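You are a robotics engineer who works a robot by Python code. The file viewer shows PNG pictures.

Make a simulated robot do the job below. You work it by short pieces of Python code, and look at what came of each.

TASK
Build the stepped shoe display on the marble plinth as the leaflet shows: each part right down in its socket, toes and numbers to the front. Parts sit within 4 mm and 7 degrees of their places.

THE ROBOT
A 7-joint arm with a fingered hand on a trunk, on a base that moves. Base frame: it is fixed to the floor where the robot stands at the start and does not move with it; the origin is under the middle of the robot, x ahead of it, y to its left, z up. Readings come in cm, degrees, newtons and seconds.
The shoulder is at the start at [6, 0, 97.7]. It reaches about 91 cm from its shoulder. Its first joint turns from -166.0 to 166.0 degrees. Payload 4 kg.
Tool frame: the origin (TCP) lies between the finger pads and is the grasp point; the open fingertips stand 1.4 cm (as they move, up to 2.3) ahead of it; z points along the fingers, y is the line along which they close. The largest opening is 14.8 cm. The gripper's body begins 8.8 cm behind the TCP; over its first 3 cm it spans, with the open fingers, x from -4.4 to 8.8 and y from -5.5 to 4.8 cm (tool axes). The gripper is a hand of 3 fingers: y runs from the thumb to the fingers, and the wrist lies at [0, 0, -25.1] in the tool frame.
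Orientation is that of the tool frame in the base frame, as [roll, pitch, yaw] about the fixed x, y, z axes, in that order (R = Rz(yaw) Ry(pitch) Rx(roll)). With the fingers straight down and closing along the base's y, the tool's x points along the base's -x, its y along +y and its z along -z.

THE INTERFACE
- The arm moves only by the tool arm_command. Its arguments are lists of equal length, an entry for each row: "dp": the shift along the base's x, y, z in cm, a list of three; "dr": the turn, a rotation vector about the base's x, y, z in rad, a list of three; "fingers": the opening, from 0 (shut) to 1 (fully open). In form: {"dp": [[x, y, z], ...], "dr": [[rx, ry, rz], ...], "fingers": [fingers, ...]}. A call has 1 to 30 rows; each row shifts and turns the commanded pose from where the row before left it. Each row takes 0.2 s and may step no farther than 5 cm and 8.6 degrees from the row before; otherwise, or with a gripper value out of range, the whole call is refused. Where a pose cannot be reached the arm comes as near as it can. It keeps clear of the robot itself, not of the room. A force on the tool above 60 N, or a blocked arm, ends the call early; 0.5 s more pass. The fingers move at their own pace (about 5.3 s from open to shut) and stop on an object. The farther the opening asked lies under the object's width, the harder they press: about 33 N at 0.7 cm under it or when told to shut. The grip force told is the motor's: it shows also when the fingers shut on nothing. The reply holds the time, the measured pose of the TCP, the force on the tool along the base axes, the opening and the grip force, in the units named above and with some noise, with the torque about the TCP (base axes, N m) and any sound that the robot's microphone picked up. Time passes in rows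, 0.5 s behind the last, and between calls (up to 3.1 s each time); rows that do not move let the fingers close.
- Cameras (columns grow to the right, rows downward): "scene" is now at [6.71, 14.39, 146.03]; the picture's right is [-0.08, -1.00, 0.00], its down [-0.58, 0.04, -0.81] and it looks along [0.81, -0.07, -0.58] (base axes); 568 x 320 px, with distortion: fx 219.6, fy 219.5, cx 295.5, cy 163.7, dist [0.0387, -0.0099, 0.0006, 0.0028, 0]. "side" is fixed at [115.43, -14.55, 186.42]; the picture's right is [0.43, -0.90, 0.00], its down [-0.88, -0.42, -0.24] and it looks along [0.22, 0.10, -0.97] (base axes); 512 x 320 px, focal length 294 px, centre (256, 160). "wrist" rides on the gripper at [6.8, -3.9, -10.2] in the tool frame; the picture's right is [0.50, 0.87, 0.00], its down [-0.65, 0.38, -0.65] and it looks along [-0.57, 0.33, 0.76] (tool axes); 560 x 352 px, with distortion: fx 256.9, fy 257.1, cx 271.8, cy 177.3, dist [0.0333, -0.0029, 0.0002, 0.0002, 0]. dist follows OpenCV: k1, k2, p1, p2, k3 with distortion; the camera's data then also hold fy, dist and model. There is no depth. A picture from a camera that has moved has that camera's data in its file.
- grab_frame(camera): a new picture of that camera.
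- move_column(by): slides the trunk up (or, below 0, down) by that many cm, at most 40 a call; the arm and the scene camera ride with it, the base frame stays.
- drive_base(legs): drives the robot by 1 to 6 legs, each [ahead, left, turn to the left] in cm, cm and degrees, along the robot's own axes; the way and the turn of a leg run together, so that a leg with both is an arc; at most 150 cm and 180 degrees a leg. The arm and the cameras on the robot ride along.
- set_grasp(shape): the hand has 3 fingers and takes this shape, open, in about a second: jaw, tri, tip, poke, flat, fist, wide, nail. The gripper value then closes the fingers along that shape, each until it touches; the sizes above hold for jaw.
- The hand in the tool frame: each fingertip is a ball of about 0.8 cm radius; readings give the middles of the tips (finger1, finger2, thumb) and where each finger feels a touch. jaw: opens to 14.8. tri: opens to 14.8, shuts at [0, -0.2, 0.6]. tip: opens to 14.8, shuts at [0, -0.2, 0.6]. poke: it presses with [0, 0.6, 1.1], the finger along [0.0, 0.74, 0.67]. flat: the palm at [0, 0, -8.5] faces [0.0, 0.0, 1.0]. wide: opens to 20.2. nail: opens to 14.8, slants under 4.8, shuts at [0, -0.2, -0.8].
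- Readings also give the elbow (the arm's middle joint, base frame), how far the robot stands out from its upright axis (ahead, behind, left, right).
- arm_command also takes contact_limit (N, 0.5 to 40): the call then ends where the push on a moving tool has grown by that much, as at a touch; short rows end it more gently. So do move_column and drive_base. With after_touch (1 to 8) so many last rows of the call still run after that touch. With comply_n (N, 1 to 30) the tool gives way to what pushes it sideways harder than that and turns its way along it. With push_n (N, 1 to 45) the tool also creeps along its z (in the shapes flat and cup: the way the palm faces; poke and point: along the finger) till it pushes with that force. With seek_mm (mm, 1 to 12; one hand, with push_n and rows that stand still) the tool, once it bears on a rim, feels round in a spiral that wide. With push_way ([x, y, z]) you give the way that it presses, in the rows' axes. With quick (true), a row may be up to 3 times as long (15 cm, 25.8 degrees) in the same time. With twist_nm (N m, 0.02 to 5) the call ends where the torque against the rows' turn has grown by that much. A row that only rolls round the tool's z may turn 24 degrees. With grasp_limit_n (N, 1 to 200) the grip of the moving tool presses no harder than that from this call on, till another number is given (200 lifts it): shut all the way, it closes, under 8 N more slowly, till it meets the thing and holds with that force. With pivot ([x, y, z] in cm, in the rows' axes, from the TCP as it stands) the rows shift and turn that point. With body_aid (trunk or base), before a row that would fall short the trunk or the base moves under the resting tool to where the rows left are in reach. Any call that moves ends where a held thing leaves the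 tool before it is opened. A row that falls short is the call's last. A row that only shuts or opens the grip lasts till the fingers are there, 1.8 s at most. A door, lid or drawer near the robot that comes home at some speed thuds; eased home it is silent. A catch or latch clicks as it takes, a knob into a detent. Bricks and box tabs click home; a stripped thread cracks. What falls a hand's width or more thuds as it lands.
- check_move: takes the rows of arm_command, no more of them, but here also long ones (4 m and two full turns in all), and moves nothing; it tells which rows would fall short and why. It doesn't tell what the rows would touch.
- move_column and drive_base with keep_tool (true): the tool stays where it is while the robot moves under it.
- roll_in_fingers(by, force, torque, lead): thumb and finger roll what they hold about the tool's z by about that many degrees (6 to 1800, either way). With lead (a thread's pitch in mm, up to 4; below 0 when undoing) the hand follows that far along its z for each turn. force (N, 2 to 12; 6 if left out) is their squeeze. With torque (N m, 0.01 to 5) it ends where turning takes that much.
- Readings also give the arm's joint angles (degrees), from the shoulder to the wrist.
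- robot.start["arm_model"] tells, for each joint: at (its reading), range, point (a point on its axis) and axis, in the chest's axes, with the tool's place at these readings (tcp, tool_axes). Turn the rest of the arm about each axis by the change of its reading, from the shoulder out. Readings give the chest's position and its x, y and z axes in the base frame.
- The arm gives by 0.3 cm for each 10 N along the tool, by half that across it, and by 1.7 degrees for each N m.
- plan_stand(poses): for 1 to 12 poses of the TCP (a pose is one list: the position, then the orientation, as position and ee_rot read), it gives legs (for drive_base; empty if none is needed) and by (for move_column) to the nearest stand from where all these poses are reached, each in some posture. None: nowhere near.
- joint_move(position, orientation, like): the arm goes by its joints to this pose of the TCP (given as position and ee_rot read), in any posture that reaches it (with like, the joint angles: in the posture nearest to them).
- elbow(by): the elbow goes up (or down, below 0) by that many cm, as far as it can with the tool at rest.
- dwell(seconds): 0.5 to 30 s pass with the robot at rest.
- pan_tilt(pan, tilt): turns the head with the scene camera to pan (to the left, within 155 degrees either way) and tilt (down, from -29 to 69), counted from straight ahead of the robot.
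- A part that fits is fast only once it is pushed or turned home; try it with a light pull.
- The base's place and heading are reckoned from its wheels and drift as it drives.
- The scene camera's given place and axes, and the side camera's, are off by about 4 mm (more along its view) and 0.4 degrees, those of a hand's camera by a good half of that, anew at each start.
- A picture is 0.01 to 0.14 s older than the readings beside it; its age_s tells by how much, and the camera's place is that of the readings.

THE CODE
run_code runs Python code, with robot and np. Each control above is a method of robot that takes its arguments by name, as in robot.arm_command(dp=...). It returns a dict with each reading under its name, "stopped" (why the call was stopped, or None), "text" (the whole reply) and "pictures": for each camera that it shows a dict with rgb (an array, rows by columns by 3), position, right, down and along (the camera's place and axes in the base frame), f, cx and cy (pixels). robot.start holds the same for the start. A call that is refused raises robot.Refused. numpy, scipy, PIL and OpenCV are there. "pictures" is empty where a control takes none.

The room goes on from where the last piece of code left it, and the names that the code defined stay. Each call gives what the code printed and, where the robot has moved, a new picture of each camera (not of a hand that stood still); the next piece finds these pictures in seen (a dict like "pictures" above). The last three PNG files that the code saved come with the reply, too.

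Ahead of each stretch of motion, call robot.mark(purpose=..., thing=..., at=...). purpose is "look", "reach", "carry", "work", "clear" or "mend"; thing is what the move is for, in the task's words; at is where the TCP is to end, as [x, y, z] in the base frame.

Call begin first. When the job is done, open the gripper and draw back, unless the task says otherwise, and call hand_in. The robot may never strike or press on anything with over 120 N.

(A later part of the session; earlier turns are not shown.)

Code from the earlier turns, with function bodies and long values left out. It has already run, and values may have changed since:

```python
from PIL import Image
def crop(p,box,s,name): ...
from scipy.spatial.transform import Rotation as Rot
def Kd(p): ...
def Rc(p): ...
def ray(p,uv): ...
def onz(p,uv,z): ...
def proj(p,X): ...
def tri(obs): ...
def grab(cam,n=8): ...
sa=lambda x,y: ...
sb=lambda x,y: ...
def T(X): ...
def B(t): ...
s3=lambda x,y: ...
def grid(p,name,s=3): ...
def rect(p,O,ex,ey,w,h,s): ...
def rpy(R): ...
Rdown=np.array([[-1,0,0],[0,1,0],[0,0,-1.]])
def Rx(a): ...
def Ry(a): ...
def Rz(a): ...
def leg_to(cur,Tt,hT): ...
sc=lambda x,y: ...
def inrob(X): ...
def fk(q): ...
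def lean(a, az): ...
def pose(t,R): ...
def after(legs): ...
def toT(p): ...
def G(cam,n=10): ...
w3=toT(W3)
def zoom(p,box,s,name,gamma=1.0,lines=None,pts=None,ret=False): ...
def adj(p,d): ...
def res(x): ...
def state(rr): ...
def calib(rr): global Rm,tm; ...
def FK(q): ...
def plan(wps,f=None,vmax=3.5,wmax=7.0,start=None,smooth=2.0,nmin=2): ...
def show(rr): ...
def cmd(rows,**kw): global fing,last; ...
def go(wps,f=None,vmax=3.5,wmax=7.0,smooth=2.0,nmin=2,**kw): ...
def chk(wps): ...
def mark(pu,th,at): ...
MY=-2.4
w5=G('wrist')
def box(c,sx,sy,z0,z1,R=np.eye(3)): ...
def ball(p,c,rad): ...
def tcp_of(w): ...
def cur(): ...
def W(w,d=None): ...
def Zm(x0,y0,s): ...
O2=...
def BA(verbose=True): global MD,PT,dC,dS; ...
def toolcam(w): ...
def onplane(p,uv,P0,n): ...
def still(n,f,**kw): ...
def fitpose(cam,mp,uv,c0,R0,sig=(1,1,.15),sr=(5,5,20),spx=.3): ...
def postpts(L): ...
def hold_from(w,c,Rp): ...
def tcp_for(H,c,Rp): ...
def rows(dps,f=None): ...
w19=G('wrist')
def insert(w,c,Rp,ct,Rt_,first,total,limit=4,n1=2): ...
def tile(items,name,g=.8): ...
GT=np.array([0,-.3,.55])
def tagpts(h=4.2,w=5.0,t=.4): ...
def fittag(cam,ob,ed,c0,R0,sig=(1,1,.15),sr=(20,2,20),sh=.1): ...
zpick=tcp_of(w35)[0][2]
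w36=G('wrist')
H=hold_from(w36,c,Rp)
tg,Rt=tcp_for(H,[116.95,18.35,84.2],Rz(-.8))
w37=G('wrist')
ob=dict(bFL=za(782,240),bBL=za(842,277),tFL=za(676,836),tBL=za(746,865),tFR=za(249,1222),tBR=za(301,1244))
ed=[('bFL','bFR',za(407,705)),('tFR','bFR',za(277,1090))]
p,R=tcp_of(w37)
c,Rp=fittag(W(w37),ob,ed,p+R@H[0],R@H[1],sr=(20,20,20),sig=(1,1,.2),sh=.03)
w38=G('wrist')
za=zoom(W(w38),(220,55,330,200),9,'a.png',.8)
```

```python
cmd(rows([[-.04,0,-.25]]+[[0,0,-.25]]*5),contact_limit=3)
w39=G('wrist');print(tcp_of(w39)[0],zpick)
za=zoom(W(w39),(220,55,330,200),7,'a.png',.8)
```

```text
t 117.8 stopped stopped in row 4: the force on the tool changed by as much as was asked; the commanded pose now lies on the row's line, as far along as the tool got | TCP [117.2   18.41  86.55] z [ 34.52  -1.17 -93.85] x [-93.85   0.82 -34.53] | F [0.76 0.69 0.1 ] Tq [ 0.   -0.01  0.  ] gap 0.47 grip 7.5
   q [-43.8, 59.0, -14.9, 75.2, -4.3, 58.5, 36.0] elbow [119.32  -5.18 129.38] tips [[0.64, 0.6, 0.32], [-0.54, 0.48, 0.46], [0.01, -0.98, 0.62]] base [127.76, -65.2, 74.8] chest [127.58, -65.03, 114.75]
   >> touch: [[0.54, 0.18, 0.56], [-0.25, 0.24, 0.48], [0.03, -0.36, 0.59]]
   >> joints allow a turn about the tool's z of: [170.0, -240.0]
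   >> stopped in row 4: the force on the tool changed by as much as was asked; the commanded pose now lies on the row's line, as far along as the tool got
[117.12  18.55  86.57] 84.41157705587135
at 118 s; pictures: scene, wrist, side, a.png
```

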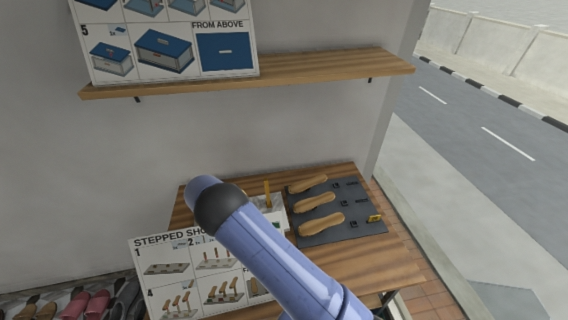

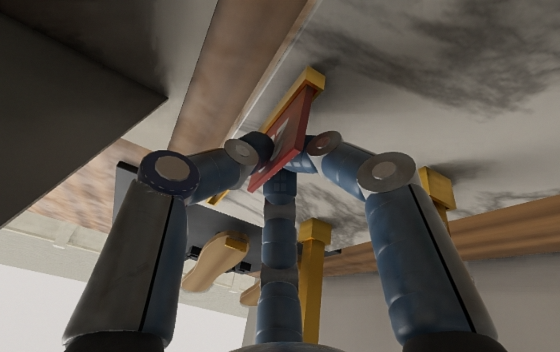

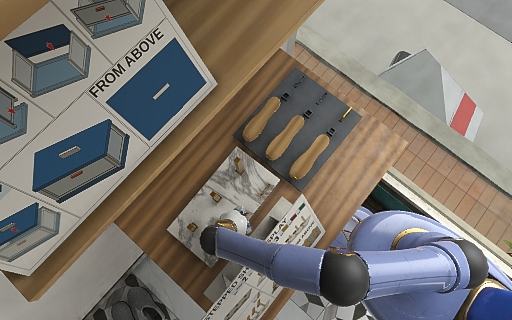

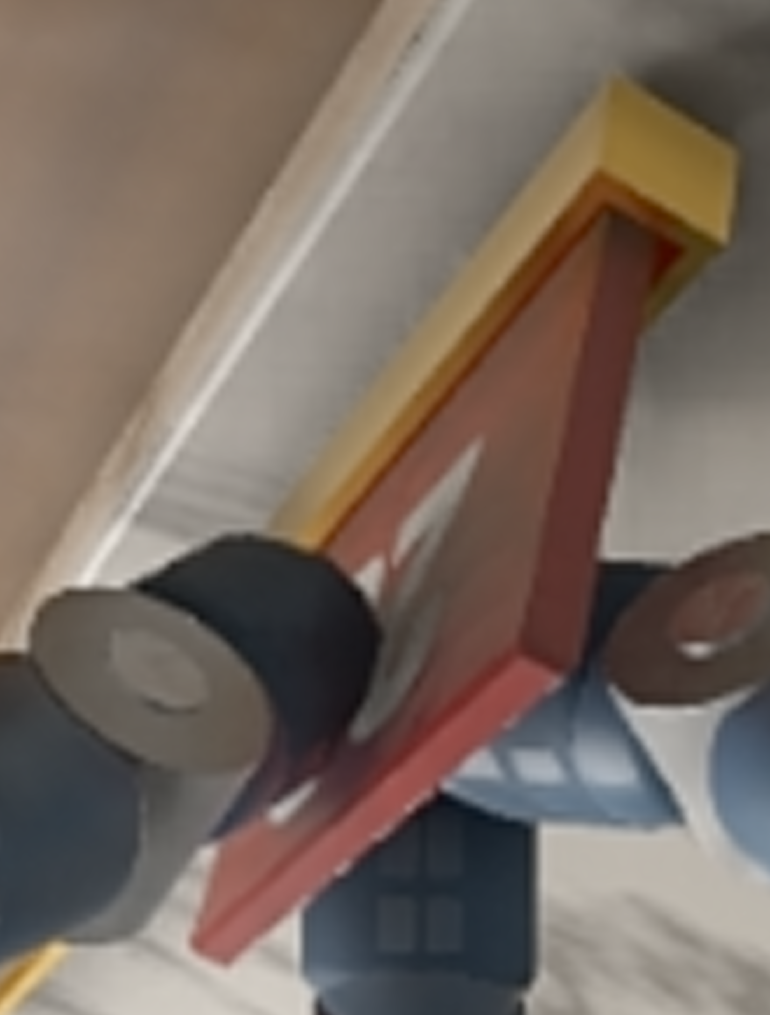

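```python
Hh=hold_from(w37,c,Rp);p,R=tcp_of(w39);print(p+R@Hh[0],np.array(rpy(R@Hh[1])))
ob=dict(tFL=za(520,652),tBL=za(576,675),tFR=za(190,952),tBR=za(228,969))
ed=[('tFL','bFL',za(608,225)),('tBL','bBL',za(657,245)),('tFR','bFR',za(214,850))]
c2,Rp2=fittag(W(w39),ob,ed,p+R@Hh[0],R@Hh[1],sr=(3,3,3),sig=(1,1,.05),sh=.001)
for z in (83.3,83.4):
    Q=np.array([onz(W(w39),za(*v),z) for v in [(606,205),(686,248),(318,550),(602,170),(728,244)]]);print(z,Q[:,:2].ravel(),(Q[0]+Q[1])/2+[2.64,-.03,0],(Q[3]+Q[4])/2+[2.83,-.03,0])
for k,v in tagpts().items(): print(k,c2+Rp2@v)
Image.fromarray(np.hstack([zoom(w,(255,55,335,140),9,None,.7,ret=True) for w in (w38,w39)])).save('a.png')
```

```text
[117.14  18.4   82.97] [ 0.91 -0.05 -0.62]
fit [117.19  18.45  82.97] rpy [ 1.9  -0.09 -0.92] h 4.2 res [ 0.03 -0.48  0.05  0.53 -0.54 -0.23  0.29  0.11  0.01  0.13 -0.32] sd [0.09 0.04 0.05 0.27 0.35 0.23 0.  ]
83.3 [114.54  18.17 114.51  18.83 119.01  18.13 114.33  18.   114.32  19.04] [117.17  18.47  83.3 ] [117.15  18.49  83.3 ]
83.4 [114.47  18.14 114.44  18.79 118.89  18.09 114.26  17.96 114.25  19.  ] [117.1   18.43  83.4 ] [117.08  18.45  83.4 ]
bFL [114.68  18.3   82.96]
bFR [119.68  18.21  82.97]
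bBL [114.69  18.7   82.97]
bBR [119.69  18.61  82.98]
tFL [114.67  18.16  87.16]
tFR [119.67  18.08  87.16]
tBL [114.68  18.56  87.17]
tBR [119.68  18.48  87.18]
at 118 s; pictures: a.png
```

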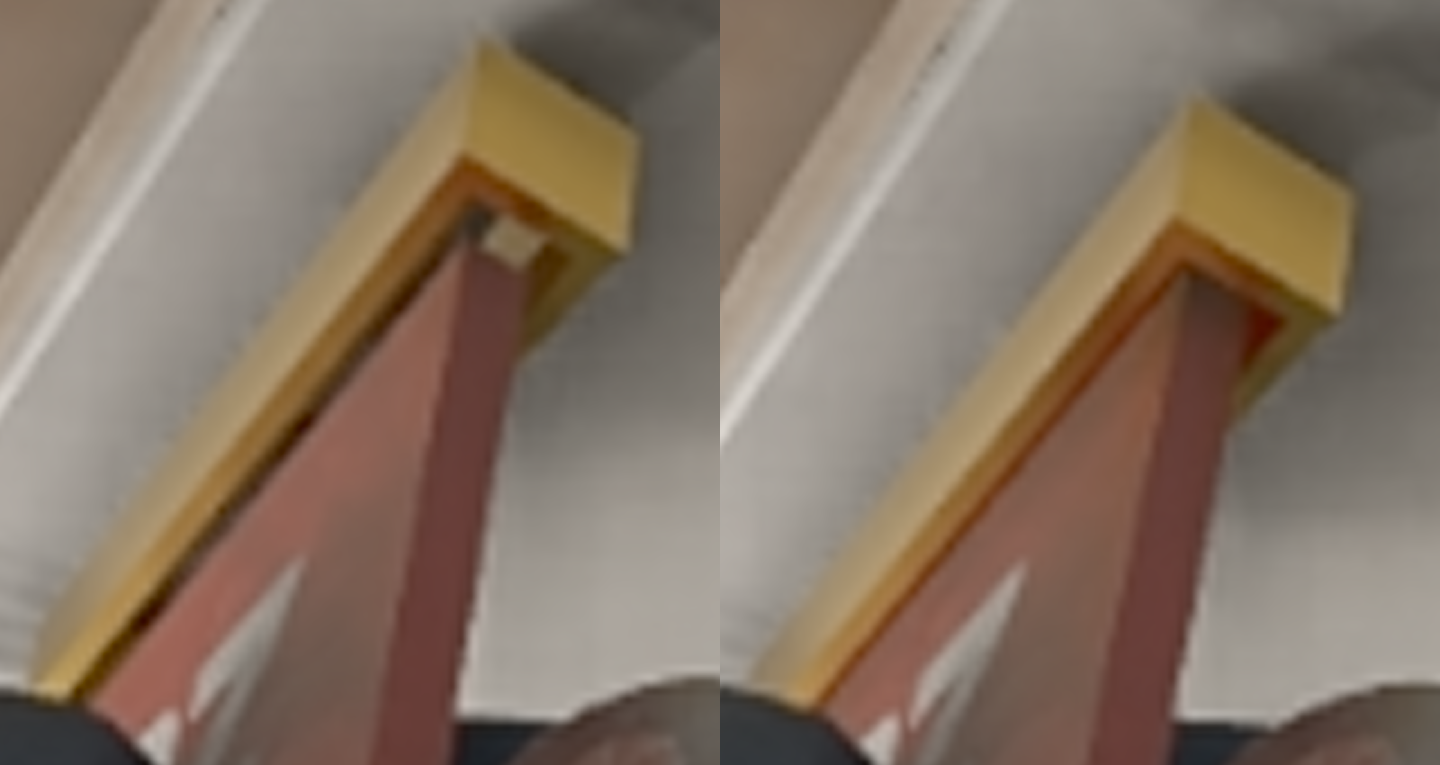

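```python
mark("work","red number 26",[117.1,18.6,85.8])
cmd(rows([[-.05,.11,-.05]]+[[0,0,-.2]]*6),contact_limit=4.5)
w40=G('wrist');print(tcp_of(w40)[0],zpick)
za=zoom(W(w40),(220,55,330,200),7,'a.png',.8)
```

```text
t 119.7 stopped stopped in row 7: the force on the tool changed by as much as was asked; the commanded pose now lies on the row's line, as far along as the tool got | TCP [117.12  18.44  85.83] z [ 34.52  -1.17 -93.85] x [-93.85   0.82 -34.53] | F [0.61 0.45 2.1 ] Tq [ 0.03 -0.02 -0.02] gap 0.47 grip 6.7
   q [-43.7, 59.8, -14.8, 74.8, -4.3, 58.1, 36.1] elbow [119.29  -5.09 128.8 ] tips [[0.64, 0.6, 0.32], [-0.54, 0.48, 0.46], [0.01, -0.98, 0.62]] base [127.76, -65.2, 74.8] chest [127.58, -65.05, 114.75]
   >> touch: [[0.37, 0.23, 0.48], [-0.28, 0.26, 0.55], [0.02, -0.44, 0.61]]
   >> joints allow a turn about the tool's z of: [170.0, -240.0]
   >> stopped in row 7: the force on the tool changed by as much as was asked; the commanded pose now lies on the row's line, as far along as the tool got
[117.14  18.53  85.82] 84.41157705587135
at 120 s; pictures: scene, wrist, side, a.png
```

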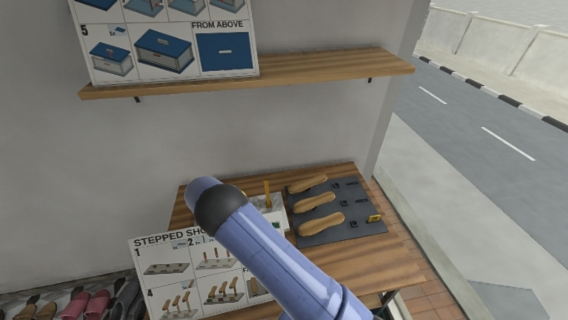

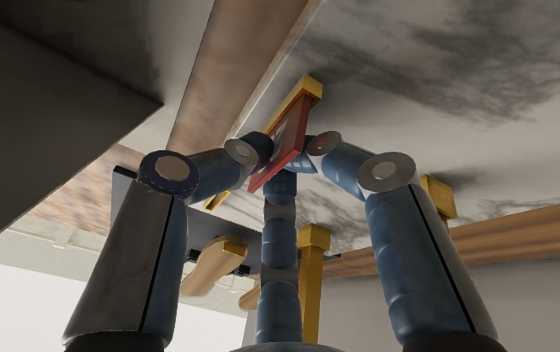

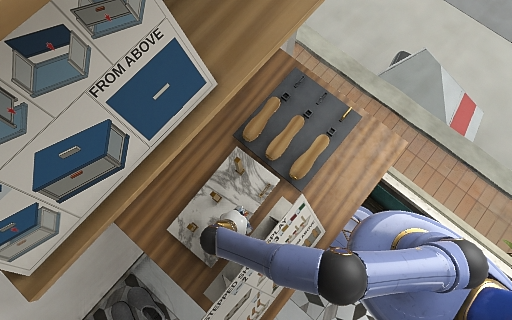

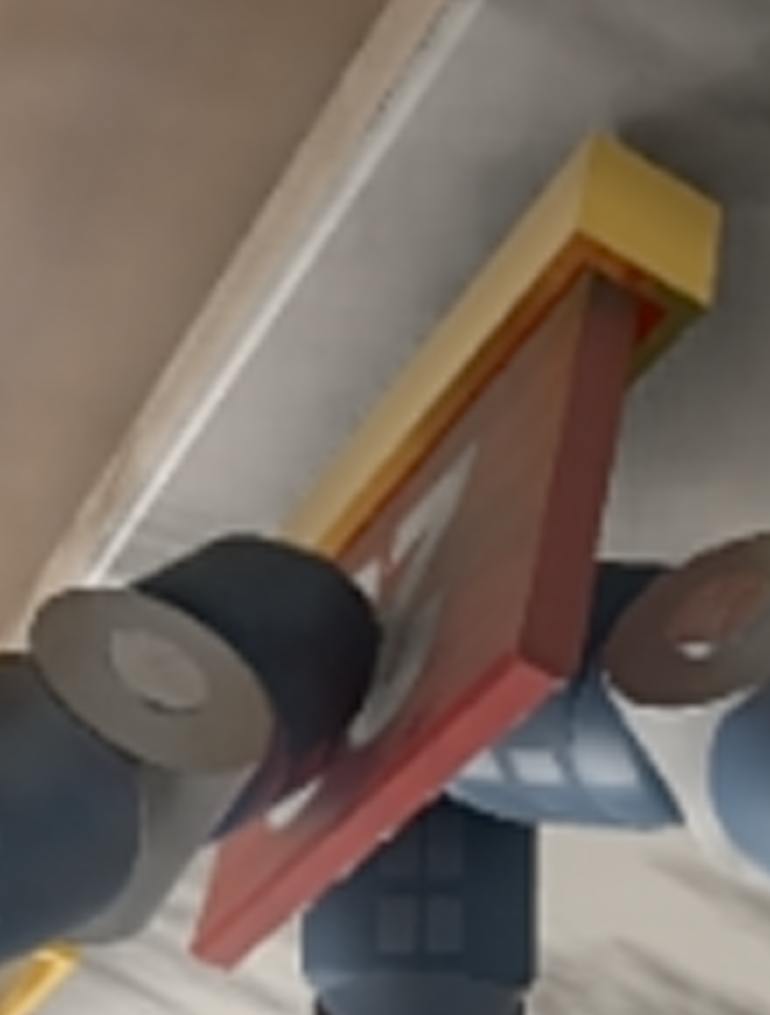

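```python
cY=np.array([171.15,11.85,80.7]);Rg=Rz(MY)@Rdown;tg=cY+[0,0,3.15]-Rg@GT
p,R=cur()
mark("clear","red number 26",p+[0,0,5])
still(1,3.2/14.8)
mark("reach","yellow number 28",tg)
go([(p+[0,0,5.0],R),([124,20.3,92],Ry(-14)@Rdown),([143,20.3,94.5],Rg),([162,13.5,95],Rg),(tg+[-1.5,0,7.5],Rg),(tg+[0,0,3.8],Rg)],vmax=3.0,smooth=1.2)
w41=G('wrist');print(tcp_of(w41)[0])
za=zoom(W(w41),(215,50,335,180),8,'a.png',.8,lines=[(box(cY,5,.4,0,4.2,Rz(MY)),(255,0,0))])
```

```text
t 121.3 stopped None | TCP [117.1   18.44  85.78] z [ 34.52  -1.17 -93.85] x [-93.85   0.82 -34.53] | F [-0.04  0.19  1.1 ] Tq [ 0.04 -0.04 -0.02] gap 3.2 grip 0.1
   q [-43.7, 59.9, -14.8, 74.8, -4.3, 58.1, 36.1] elbow [119.29  -5.09 128.8 ] tips [[2.05, 1.15, 0.58], [-2.08, 1.22, 0.61], [0.03, -2.41, 0.66]] base [127.76, -65.2, 74.8] chest [127.58, -65.03, 114.75]
   >> mean force: [0.24, -0.08, 0.97]
   >> joints allow a turn about the tool's z of: [170.0, -240.0]
t 126.5 stopped None | TCP [171.34  12.1   87.97] z [   0.36    0.16 -100.  ] x [-99.9    4.54  -0.35] | F [ 0.09 -0.39 -0.2 ] Tq [-0.03  0.02  0.  ] gap 3.2 grip 0.0
   q [31.5, 48.1, -6.6, 89.9, 7.2, 42.3, -40.7] elbow [154.35  -6.08 134.56] tips [[2.08, 1.21, 0.68], [-2.08, 1.22, 0.61], [0.03, -2.41, 0.66]] base [127.76, -65.2, 74.8] chest [127.61, -65.04, 114.75]
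   >> joints allow a turn about the tool's z of: [250.0, -180.0]
[171.33  12.05  87.97]
at 127 s; pictures: scene, wrist, side, a.png
```

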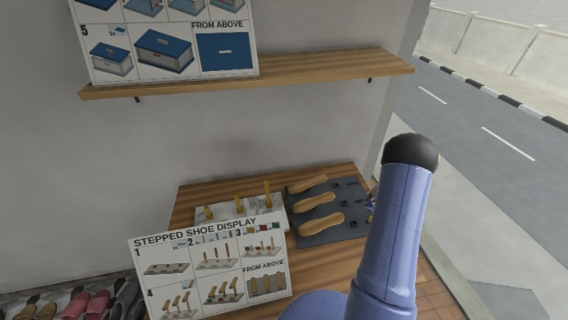

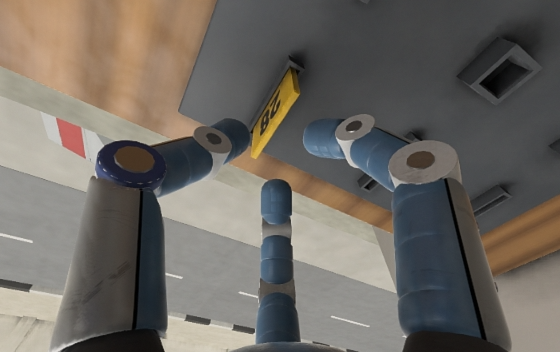

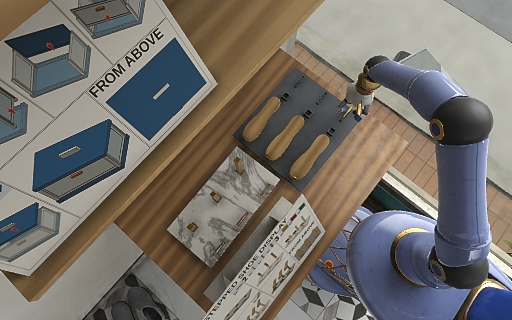

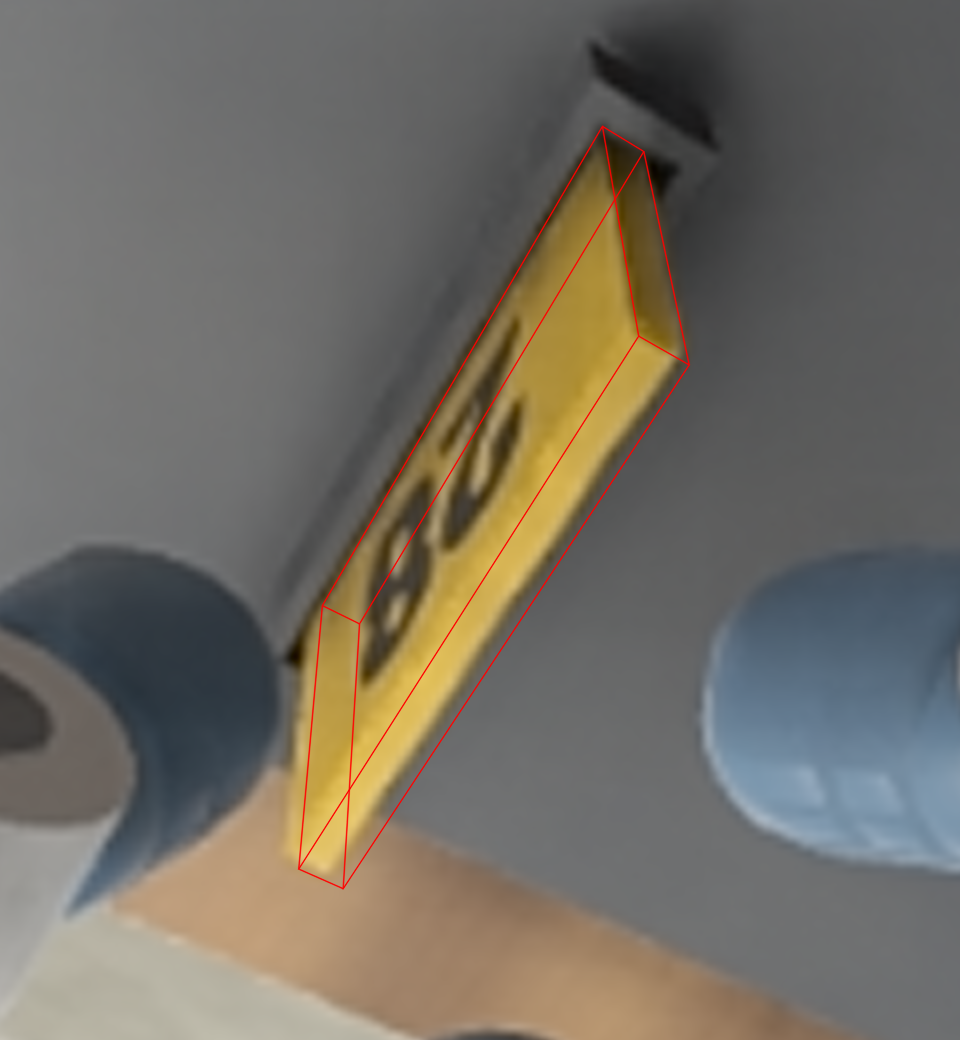

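```python
cY=np.array([171.15,11.78,80.7]);tg=cY+[0,0,3.1]-Rg@np.array([0,-.25,.55])
go([(tg,Rg)],vmax=1.8)
rr=still(2,0.0,grasp_limit_n=7)
w42=G('wrist');H=hold_from(w42,cY+[0,0,0],Rz(MY));zpick=tcp_of(w42)[0][2]
assert len([t for t in rr['touch'] if t])==3
mark("carry","yellow number 28",[129.6,18.5,85.8])
p,R=cur()
go([(p+[0,0,3],R),(p+[-.6,.2,7],R)],vmax=2.0,smooth=1.0)
w43=G('wrist');p,R=tcp_of(w43);print(p)
za=zoom(W(w43),(220,65,330,210),9,'a.png',.8)
```

```text
t 127.8 stopped None | TCP [171.04  12.19  84.65] z [   0.36    0.16 -100.  ] x [-99.93   3.66  -0.35] | F [ 0.12 -0.07  0.1 ] Tq [-0.01  0.04 -0.05] gap 3.2 grip 0.0
   q [31.7, 52.0, -5.9, 89.7, 7.4, 38.5, -41.1] elbow [155.57  -5.04 132.77] tips [[2.08, 1.21, 0.68], [-2.08, 1.22, 0.61], [0.03, -2.41, 0.66]] base [127.76, -65.2, 74.8] chest [127.6, -65.03, 114.75]
   >> joints allow a turn about the tool's z of: [250.0, -180.0]
t 129.9 stopped None | TCP [171.06  12.18  84.66] z [   0.36    0.16 -100.  ] x [-99.93   3.66  -0.35] | F [ 0.12 -0.07  1.1 ] Tq [-0.01 -0.02 -0.05] gap 0.34 grip 7.5
   q [31.7, 52.0, -5.9, 89.7, 7.3, 38.4, -41.1] elbow [155.57  -5.04 132.77] tips [[0.69, 0.58, 0.41], [-0.73, 0.63, 0.44], [-0.02, -0.91, 0.58]] base [127.76, -65.2, 74.8] chest [127.6, -65.04, 114.75]
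   >> mean force: [-0.04, 0.0, 0.01]
   >> touch: [[0.53, 0.07, 0.47], [-0.5, 0.15, 0.46], [0.02, -0.4, 0.57]]
   >> joints allow a turn about the tool's z of: [250.0, -180.0]
t 131.7 stopped None | TCP [170.29  12.29  91.61] z [   0.36    0.16 -100.  ] x [-99.93   3.66  -0.35] | F [-0.46 -0.21  0.1 ] Tq [-0.    0.01 -0.01] gap 0.36 grip 6.8
   q [30.4, 43.6, -6.7, 91.2, 6.4, 45.4, -39.7] elbow [153.44  -7.21 136.57] tips [[0.78, 0.52, 0.4], [-0.72, 0.48, 0.5], [-0.02, -0.91, 0.58]] base [127.76, -65.2, 74.8] chest [127.61, -65.04, 114.75]
   >> touch: [[0.58, 0.01, 0.63], [-0.64, -0.01, 0.54], [-0.01, -0.5, 0.65]]
   >> joints allow a turn about the tool's z of: [250.0, -180.0]
[170.35  12.3   91.43]
at 132 s; pictures: scene, wrist, side, a.png
```

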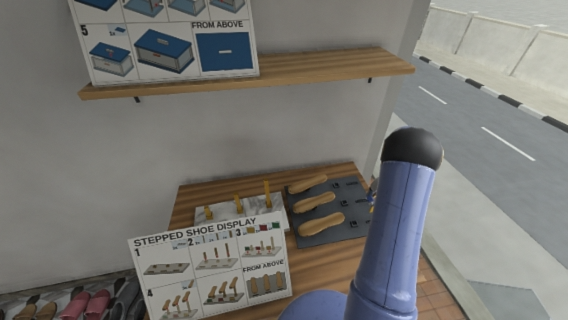

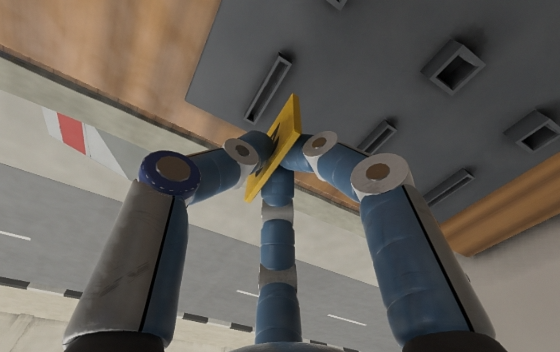

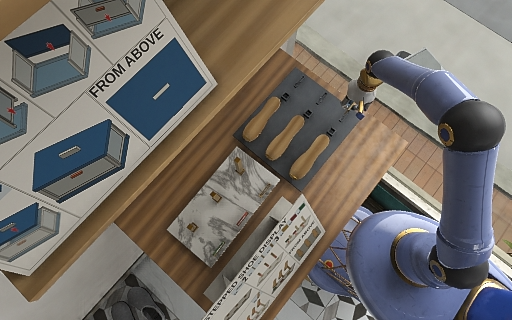

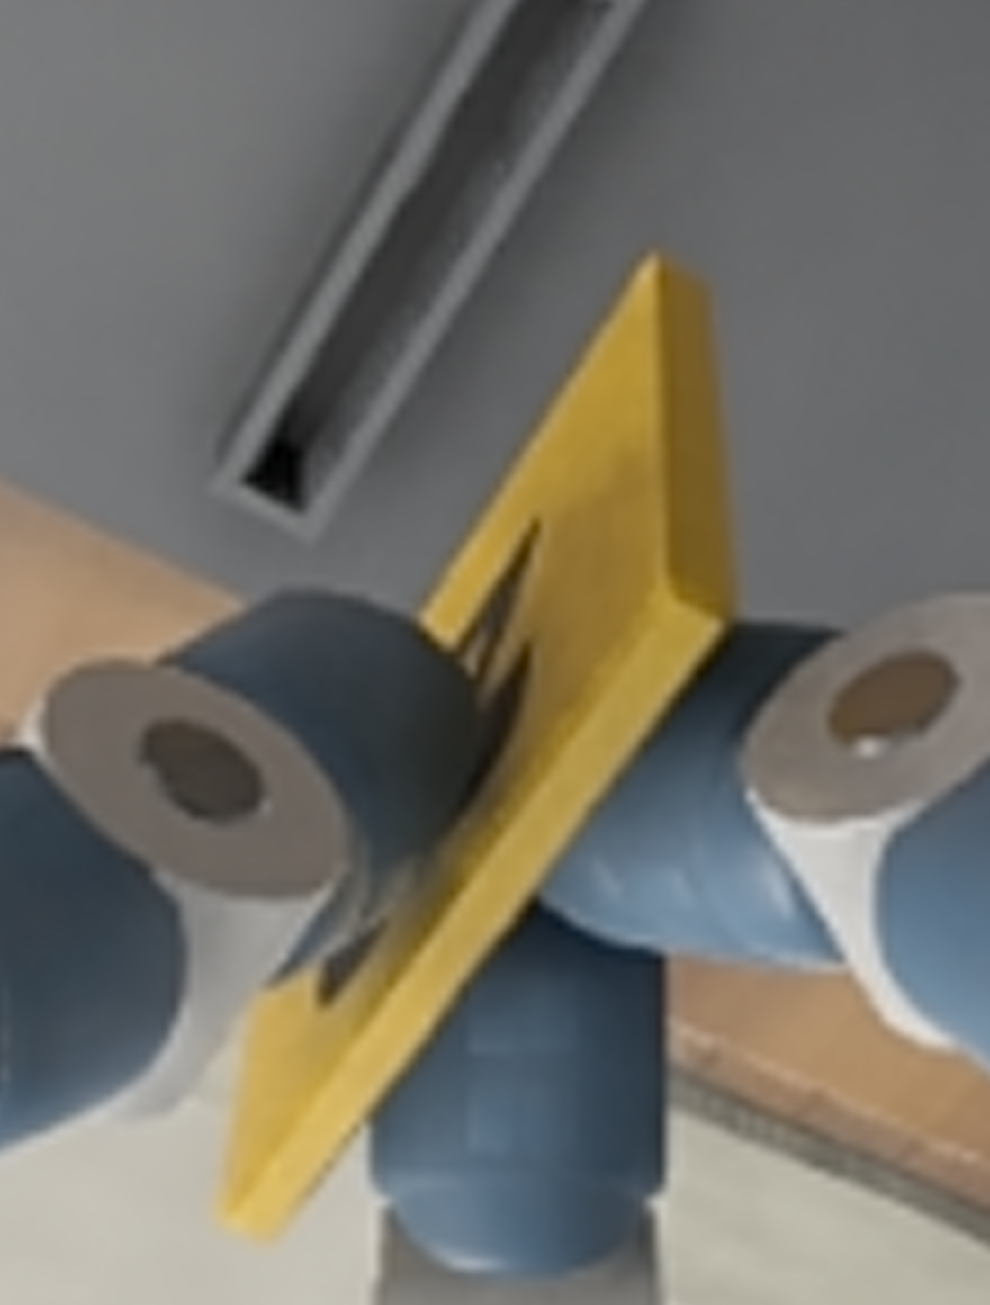

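```python
ob=dict(bFL=za(655,248),bBL=za(708,280),tFL=za(669,588),tBL=za(733,621),tFR=za(216,1222),tBR=za(270,1247))
ed=[('bFL','bFR',za(418,613)),('tFR','bFR',za(251,1000))]
c,Rp=fittag(W(w43),ob,ed,p+R@H[0],R@H[1],sr=(20,20,20),sig=(1,1,.2),sh=.03)
H=hold_from(w43,c,Rp)
tg,Rt=tcp_for(H,[129.6,18.2,84.2],Rz(-.8));print(tg,Rt[:,2])
assert Rt[1,2]<.08
go([([165,14,95],Rt),([150,19,94.5],Rt),([136,20,91.5],Rt),(tg+[.5,0.1,1.2],Rt),(tg,Rt)],vmax=3.0,smooth=1.2)
w44=G('wrist');print(tcp_of(w44)[0])
za=zoom(W(w44),(220,65,330,210),9,'a.png',.8)
```

```text
fit [170.46  12.17  87.74] rpy [ 3.17  0.13 -1.97] h 4.2 res [-0.21 -0.05 -0.05  0.02 -0.26 -0.26  0.41  0.34 -0.42 -0.1   0.19 -0.07  0.13 -0.25] sd [0.02 0.02 0.05 0.19 0.21 0.16 0.03]
[129.48  18.53  87.88] [ 0.   -0.05 -1.  ]
t 135.4 stopped None | TCP [129.58  18.54  87.93] z [  0.26  -5.41 -99.85] x [-99.99   1.57  -0.35] | F [-0.33 -0.79 -0.3 ] Tq [-0.01 -0.01 -0.01] gap 0.27 grip 7.5
   q [-17.2, 45.4, -5.1, 95.8, 6.1, 42.1, 7.7] elbow [132.5   -2.81 135.65] tips [[0.58, 0.52, 0.6], [-0.72, 0.48, 0.5], [-0.02, -0.91, 0.58]] base [127.76, -65.2, 74.8] chest [127.59, -65.05, 114.79]
   >> touch: [[0.37, 0.2, 0.6], [-0.39, 0.15, 0.47], [0.04, -0.48, 0.58]]
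   >> joints allow a turn about the tool's z of: [200.0, -230.0]
[129.32  18.62  87.85]
at 135 s; pictures: scene, wrist, side, a.png
```

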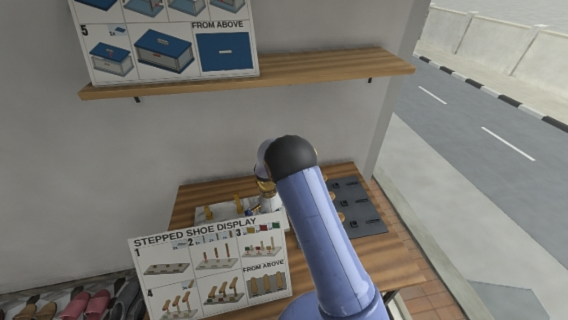

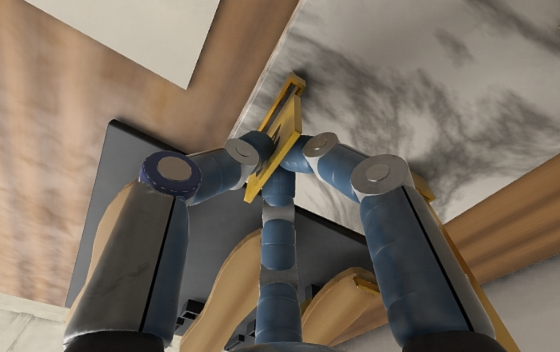

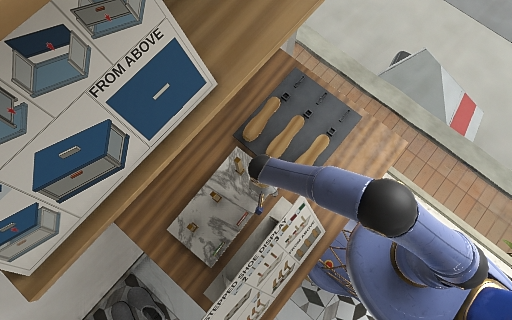

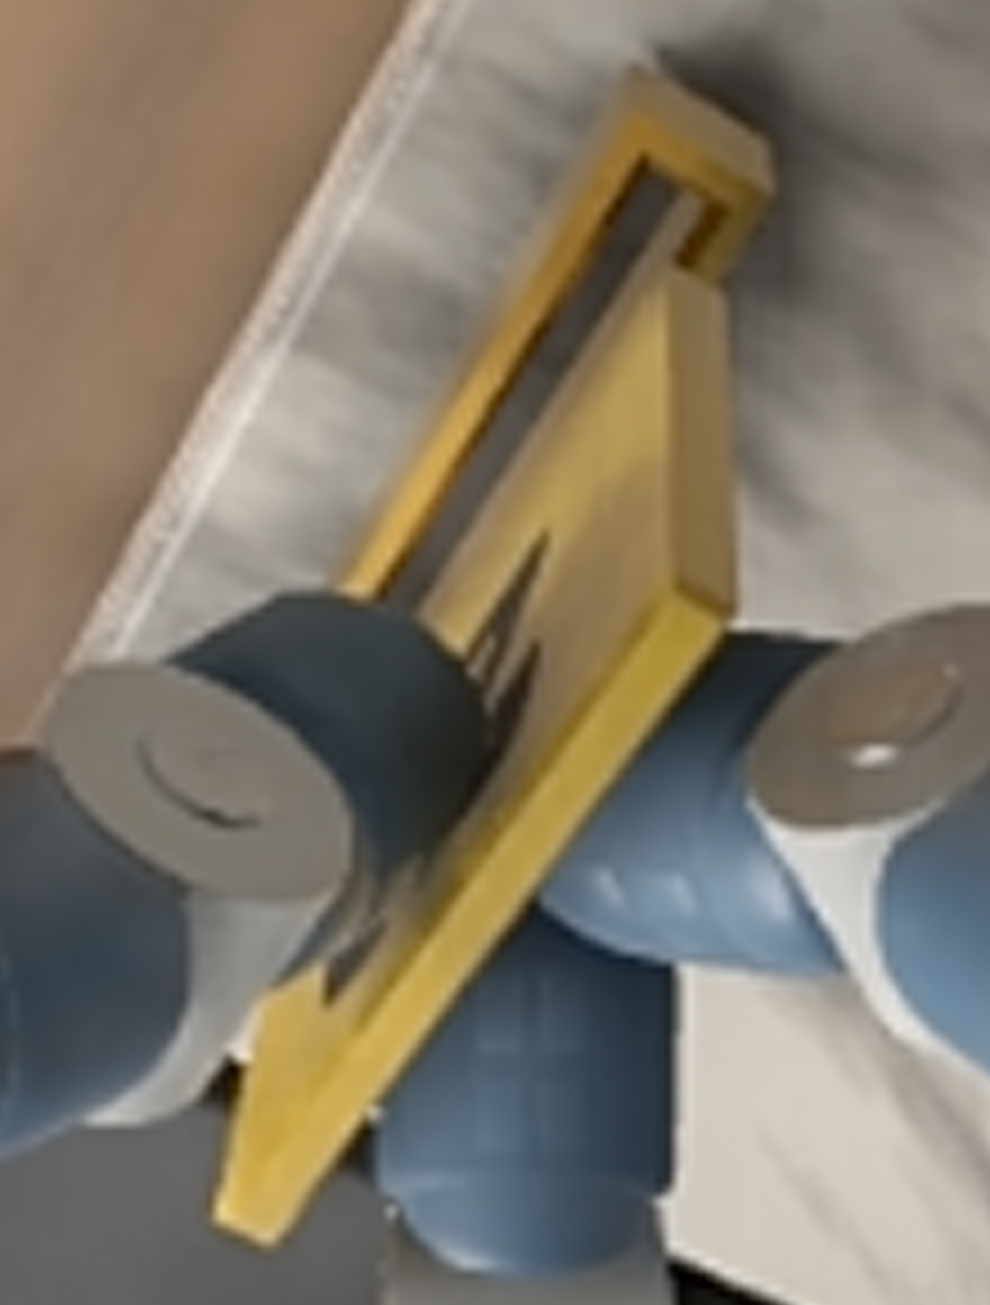

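```python
ob=dict(bFL=za(668,258),bBL=za(724,288),tFL=za(673,583),tBL=za(737,615),tFR=za(212,1224),tBR=za(276,1252))
ed=[('bFL','bFR',za(428,620)),('tFR','bFR',za(260,1000))]
p,R=tcp_of(w44)
c,Rp=fittag(W(w44),ob,ed,p+R@H[0],R@H[1],sr=(20,20,20),sig=(1,1,.1),sh=.03)
Q=np.array([onz(W(w44),za(*v),83.35) for v in [(644,154),(731,206),(372,600),(637,112),(777,192)]]);print(Q)
ct=((Q[0]+Q[1])/2+[2.64,-.035,0]+(Q[3]+Q[4])/2+[2.83,-.035,0])/2;print(ct)
assert np.linalg.norm((ct-c)[:2])<.4
def step_to(w,c,Rp,ct,Rt_,n=2,limit=3):
    Hh=hold_from(w,c,Rp);p,R=tcp_of(w);tg,Rt=tcp_for(Hh,ct,Rt_);rv=Rot.from_matrix(Rt@R.T).as_rotvec()
    rw=rows([(tg-p)/n]*n);rw['dr']=[[float(a) for a in B(rv/n)]]*n
    return cmd(rw,contact_limit=limit)
step_to(w44,c,Rp,[ct[0],ct[1],83.45],Rz(-.8))
w45=G('wrist');print(tcp_of(w45)[0])
za=zoom(W(w45),(220,65,330,210),9,'a.png',.8)
```

```text
fit [129.43  18.38  84.22] rpy [ 1.3  -0.35 -0.83] h 4.21 res [-0.14 -0.26 -0.32  0.08 -0.25 -0.36  0.46  0.48  0.12 -0.03 -0.37 -0.19  0.45 -0.13] sd [0.02 0.01 0.04 0.19 0.2  0.15 0.03]
[[126.72  17.93  83.35]
 [126.72  18.59  83.35]
 [130.42  17.9   83.35]
 [126.52  17.76  83.35]
 [126.5   18.79  83.35]]
[129.35  18.23  83.35]
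t 136.3 stopped None | TCP [129.39  18.45  87.13] z [ -0.28  -7.67 -99.71] x [-99.99   1.4    0.17] | F [0.04 0.73 0.1 ] Tq [-0.05 -0.   -0.03] gap 0.27 grip 6.6
   q [-16.5, 46.8, -4.6, 94.6, 6.4, 43.1, 7.2] elbow [132.66  -2.43 135.18] tips [[0.58, 0.52, 0.6], [-0.72, 0.48, 0.5], [-0.02, -0.91, 0.58]] base [127.76, -65.2, 74.8] chest [127.59, -65.04, 114.78]
   >> touch: [[0.45, 0.12, 0.54], [-0.38, 0.08, 0.57], [-0.06, -0.51, 0.62]]
   >> joints allow a turn about the tool's z of: [200.0, -230.0]
[129.28  18.51  87.03]
at 136 s; pictures: scene, wrist, side, a.png
```

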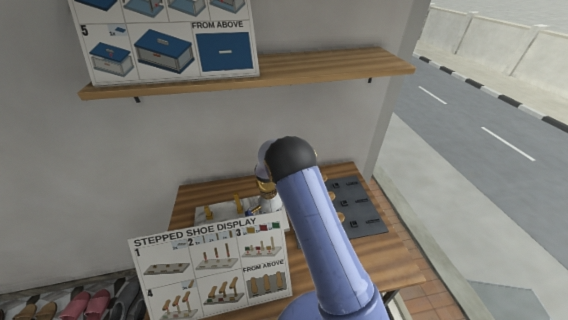

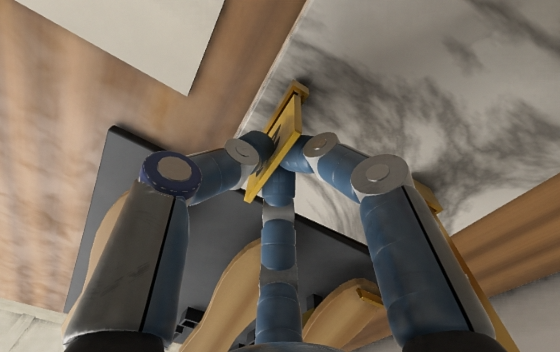

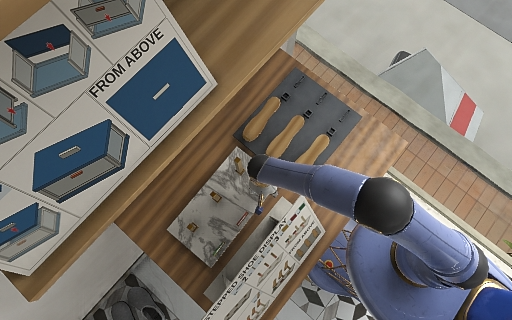

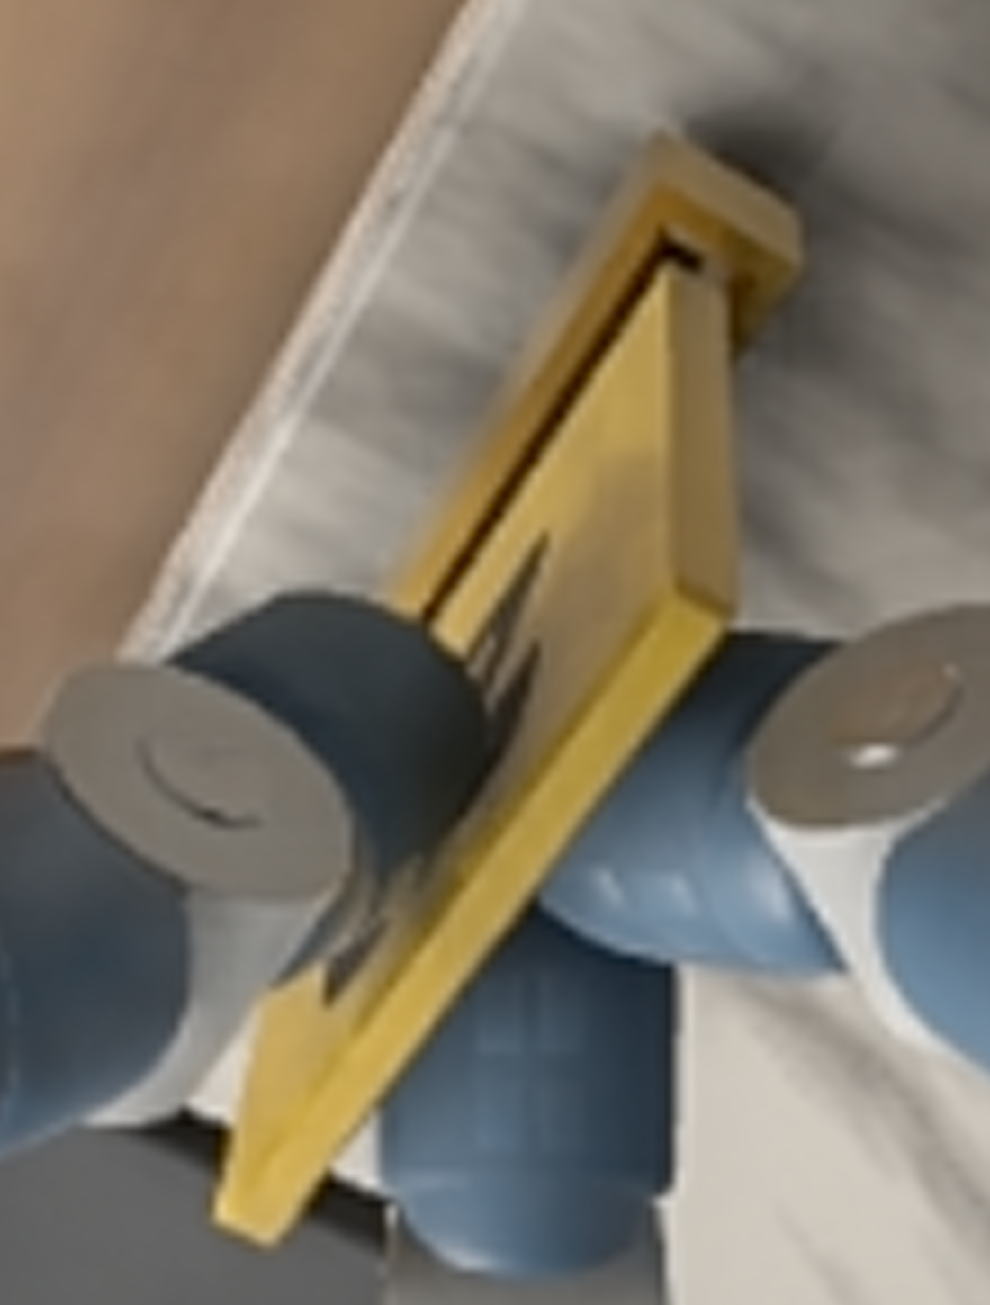

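```python
cmd(rows([[0,.04,-.25]]+[[0,0,-.25]]*7),contact_limit=4.5)
w46=G('wrist');print(tcp_of(w46)[0],zpick)
za=zoom(W(w46),(220,65,330,210),6,'a.png',.8)
zb=tile([(w5,(385,0,560,150),6),(w3,(105,160,205,260),7)],'b.png',.7)
zc=tile([(w19,(180,200,390,340),7)],'c.png',.8)
```

```text
t 138.3 stopped stopped in row 8: the force on the tool changed by as much as was asked; the commanded pose now lies on the row's line, as far along as the tool got | TCP [129.41  18.58  85.86] z [ -0.28  -7.67 -99.71] x [-99.99   1.4    0.17] | F [ 0.75 -0.13  2.9 ] Tq [ 0.   -0.01 -0.02] gap 0.27 grip 6.7
   q [-16.4, 48.4, -4.4, 94.3, 6.5, 41.8, 7.1] elbow [132.79  -1.88 134.38] tips [[0.57, 0.5, 0.53], [-0.58, 0.5, 0.53], [-0.02, -0.91, 0.58]] base [127.76, -65.2, 74.8] chest [127.59, -65.05, 114.78]
   >> touch: [[0.37, 0.13, 0.6], [-0.41, 0.19, 0.58], [0.01, -0.53, 0.64]]
   >> joints allow a turn about the tool's z of: [200.0, -230.0]
   >> stopped in row 8: the force on the tool changed by as much as was asked; the commanded pose now lies on the row's line, as far along as the tool got
[129.45  18.49  85.84] 84.48787417620284
at 138 s; pictures: scene, wrist, side, a.png, b.png, c.png
```

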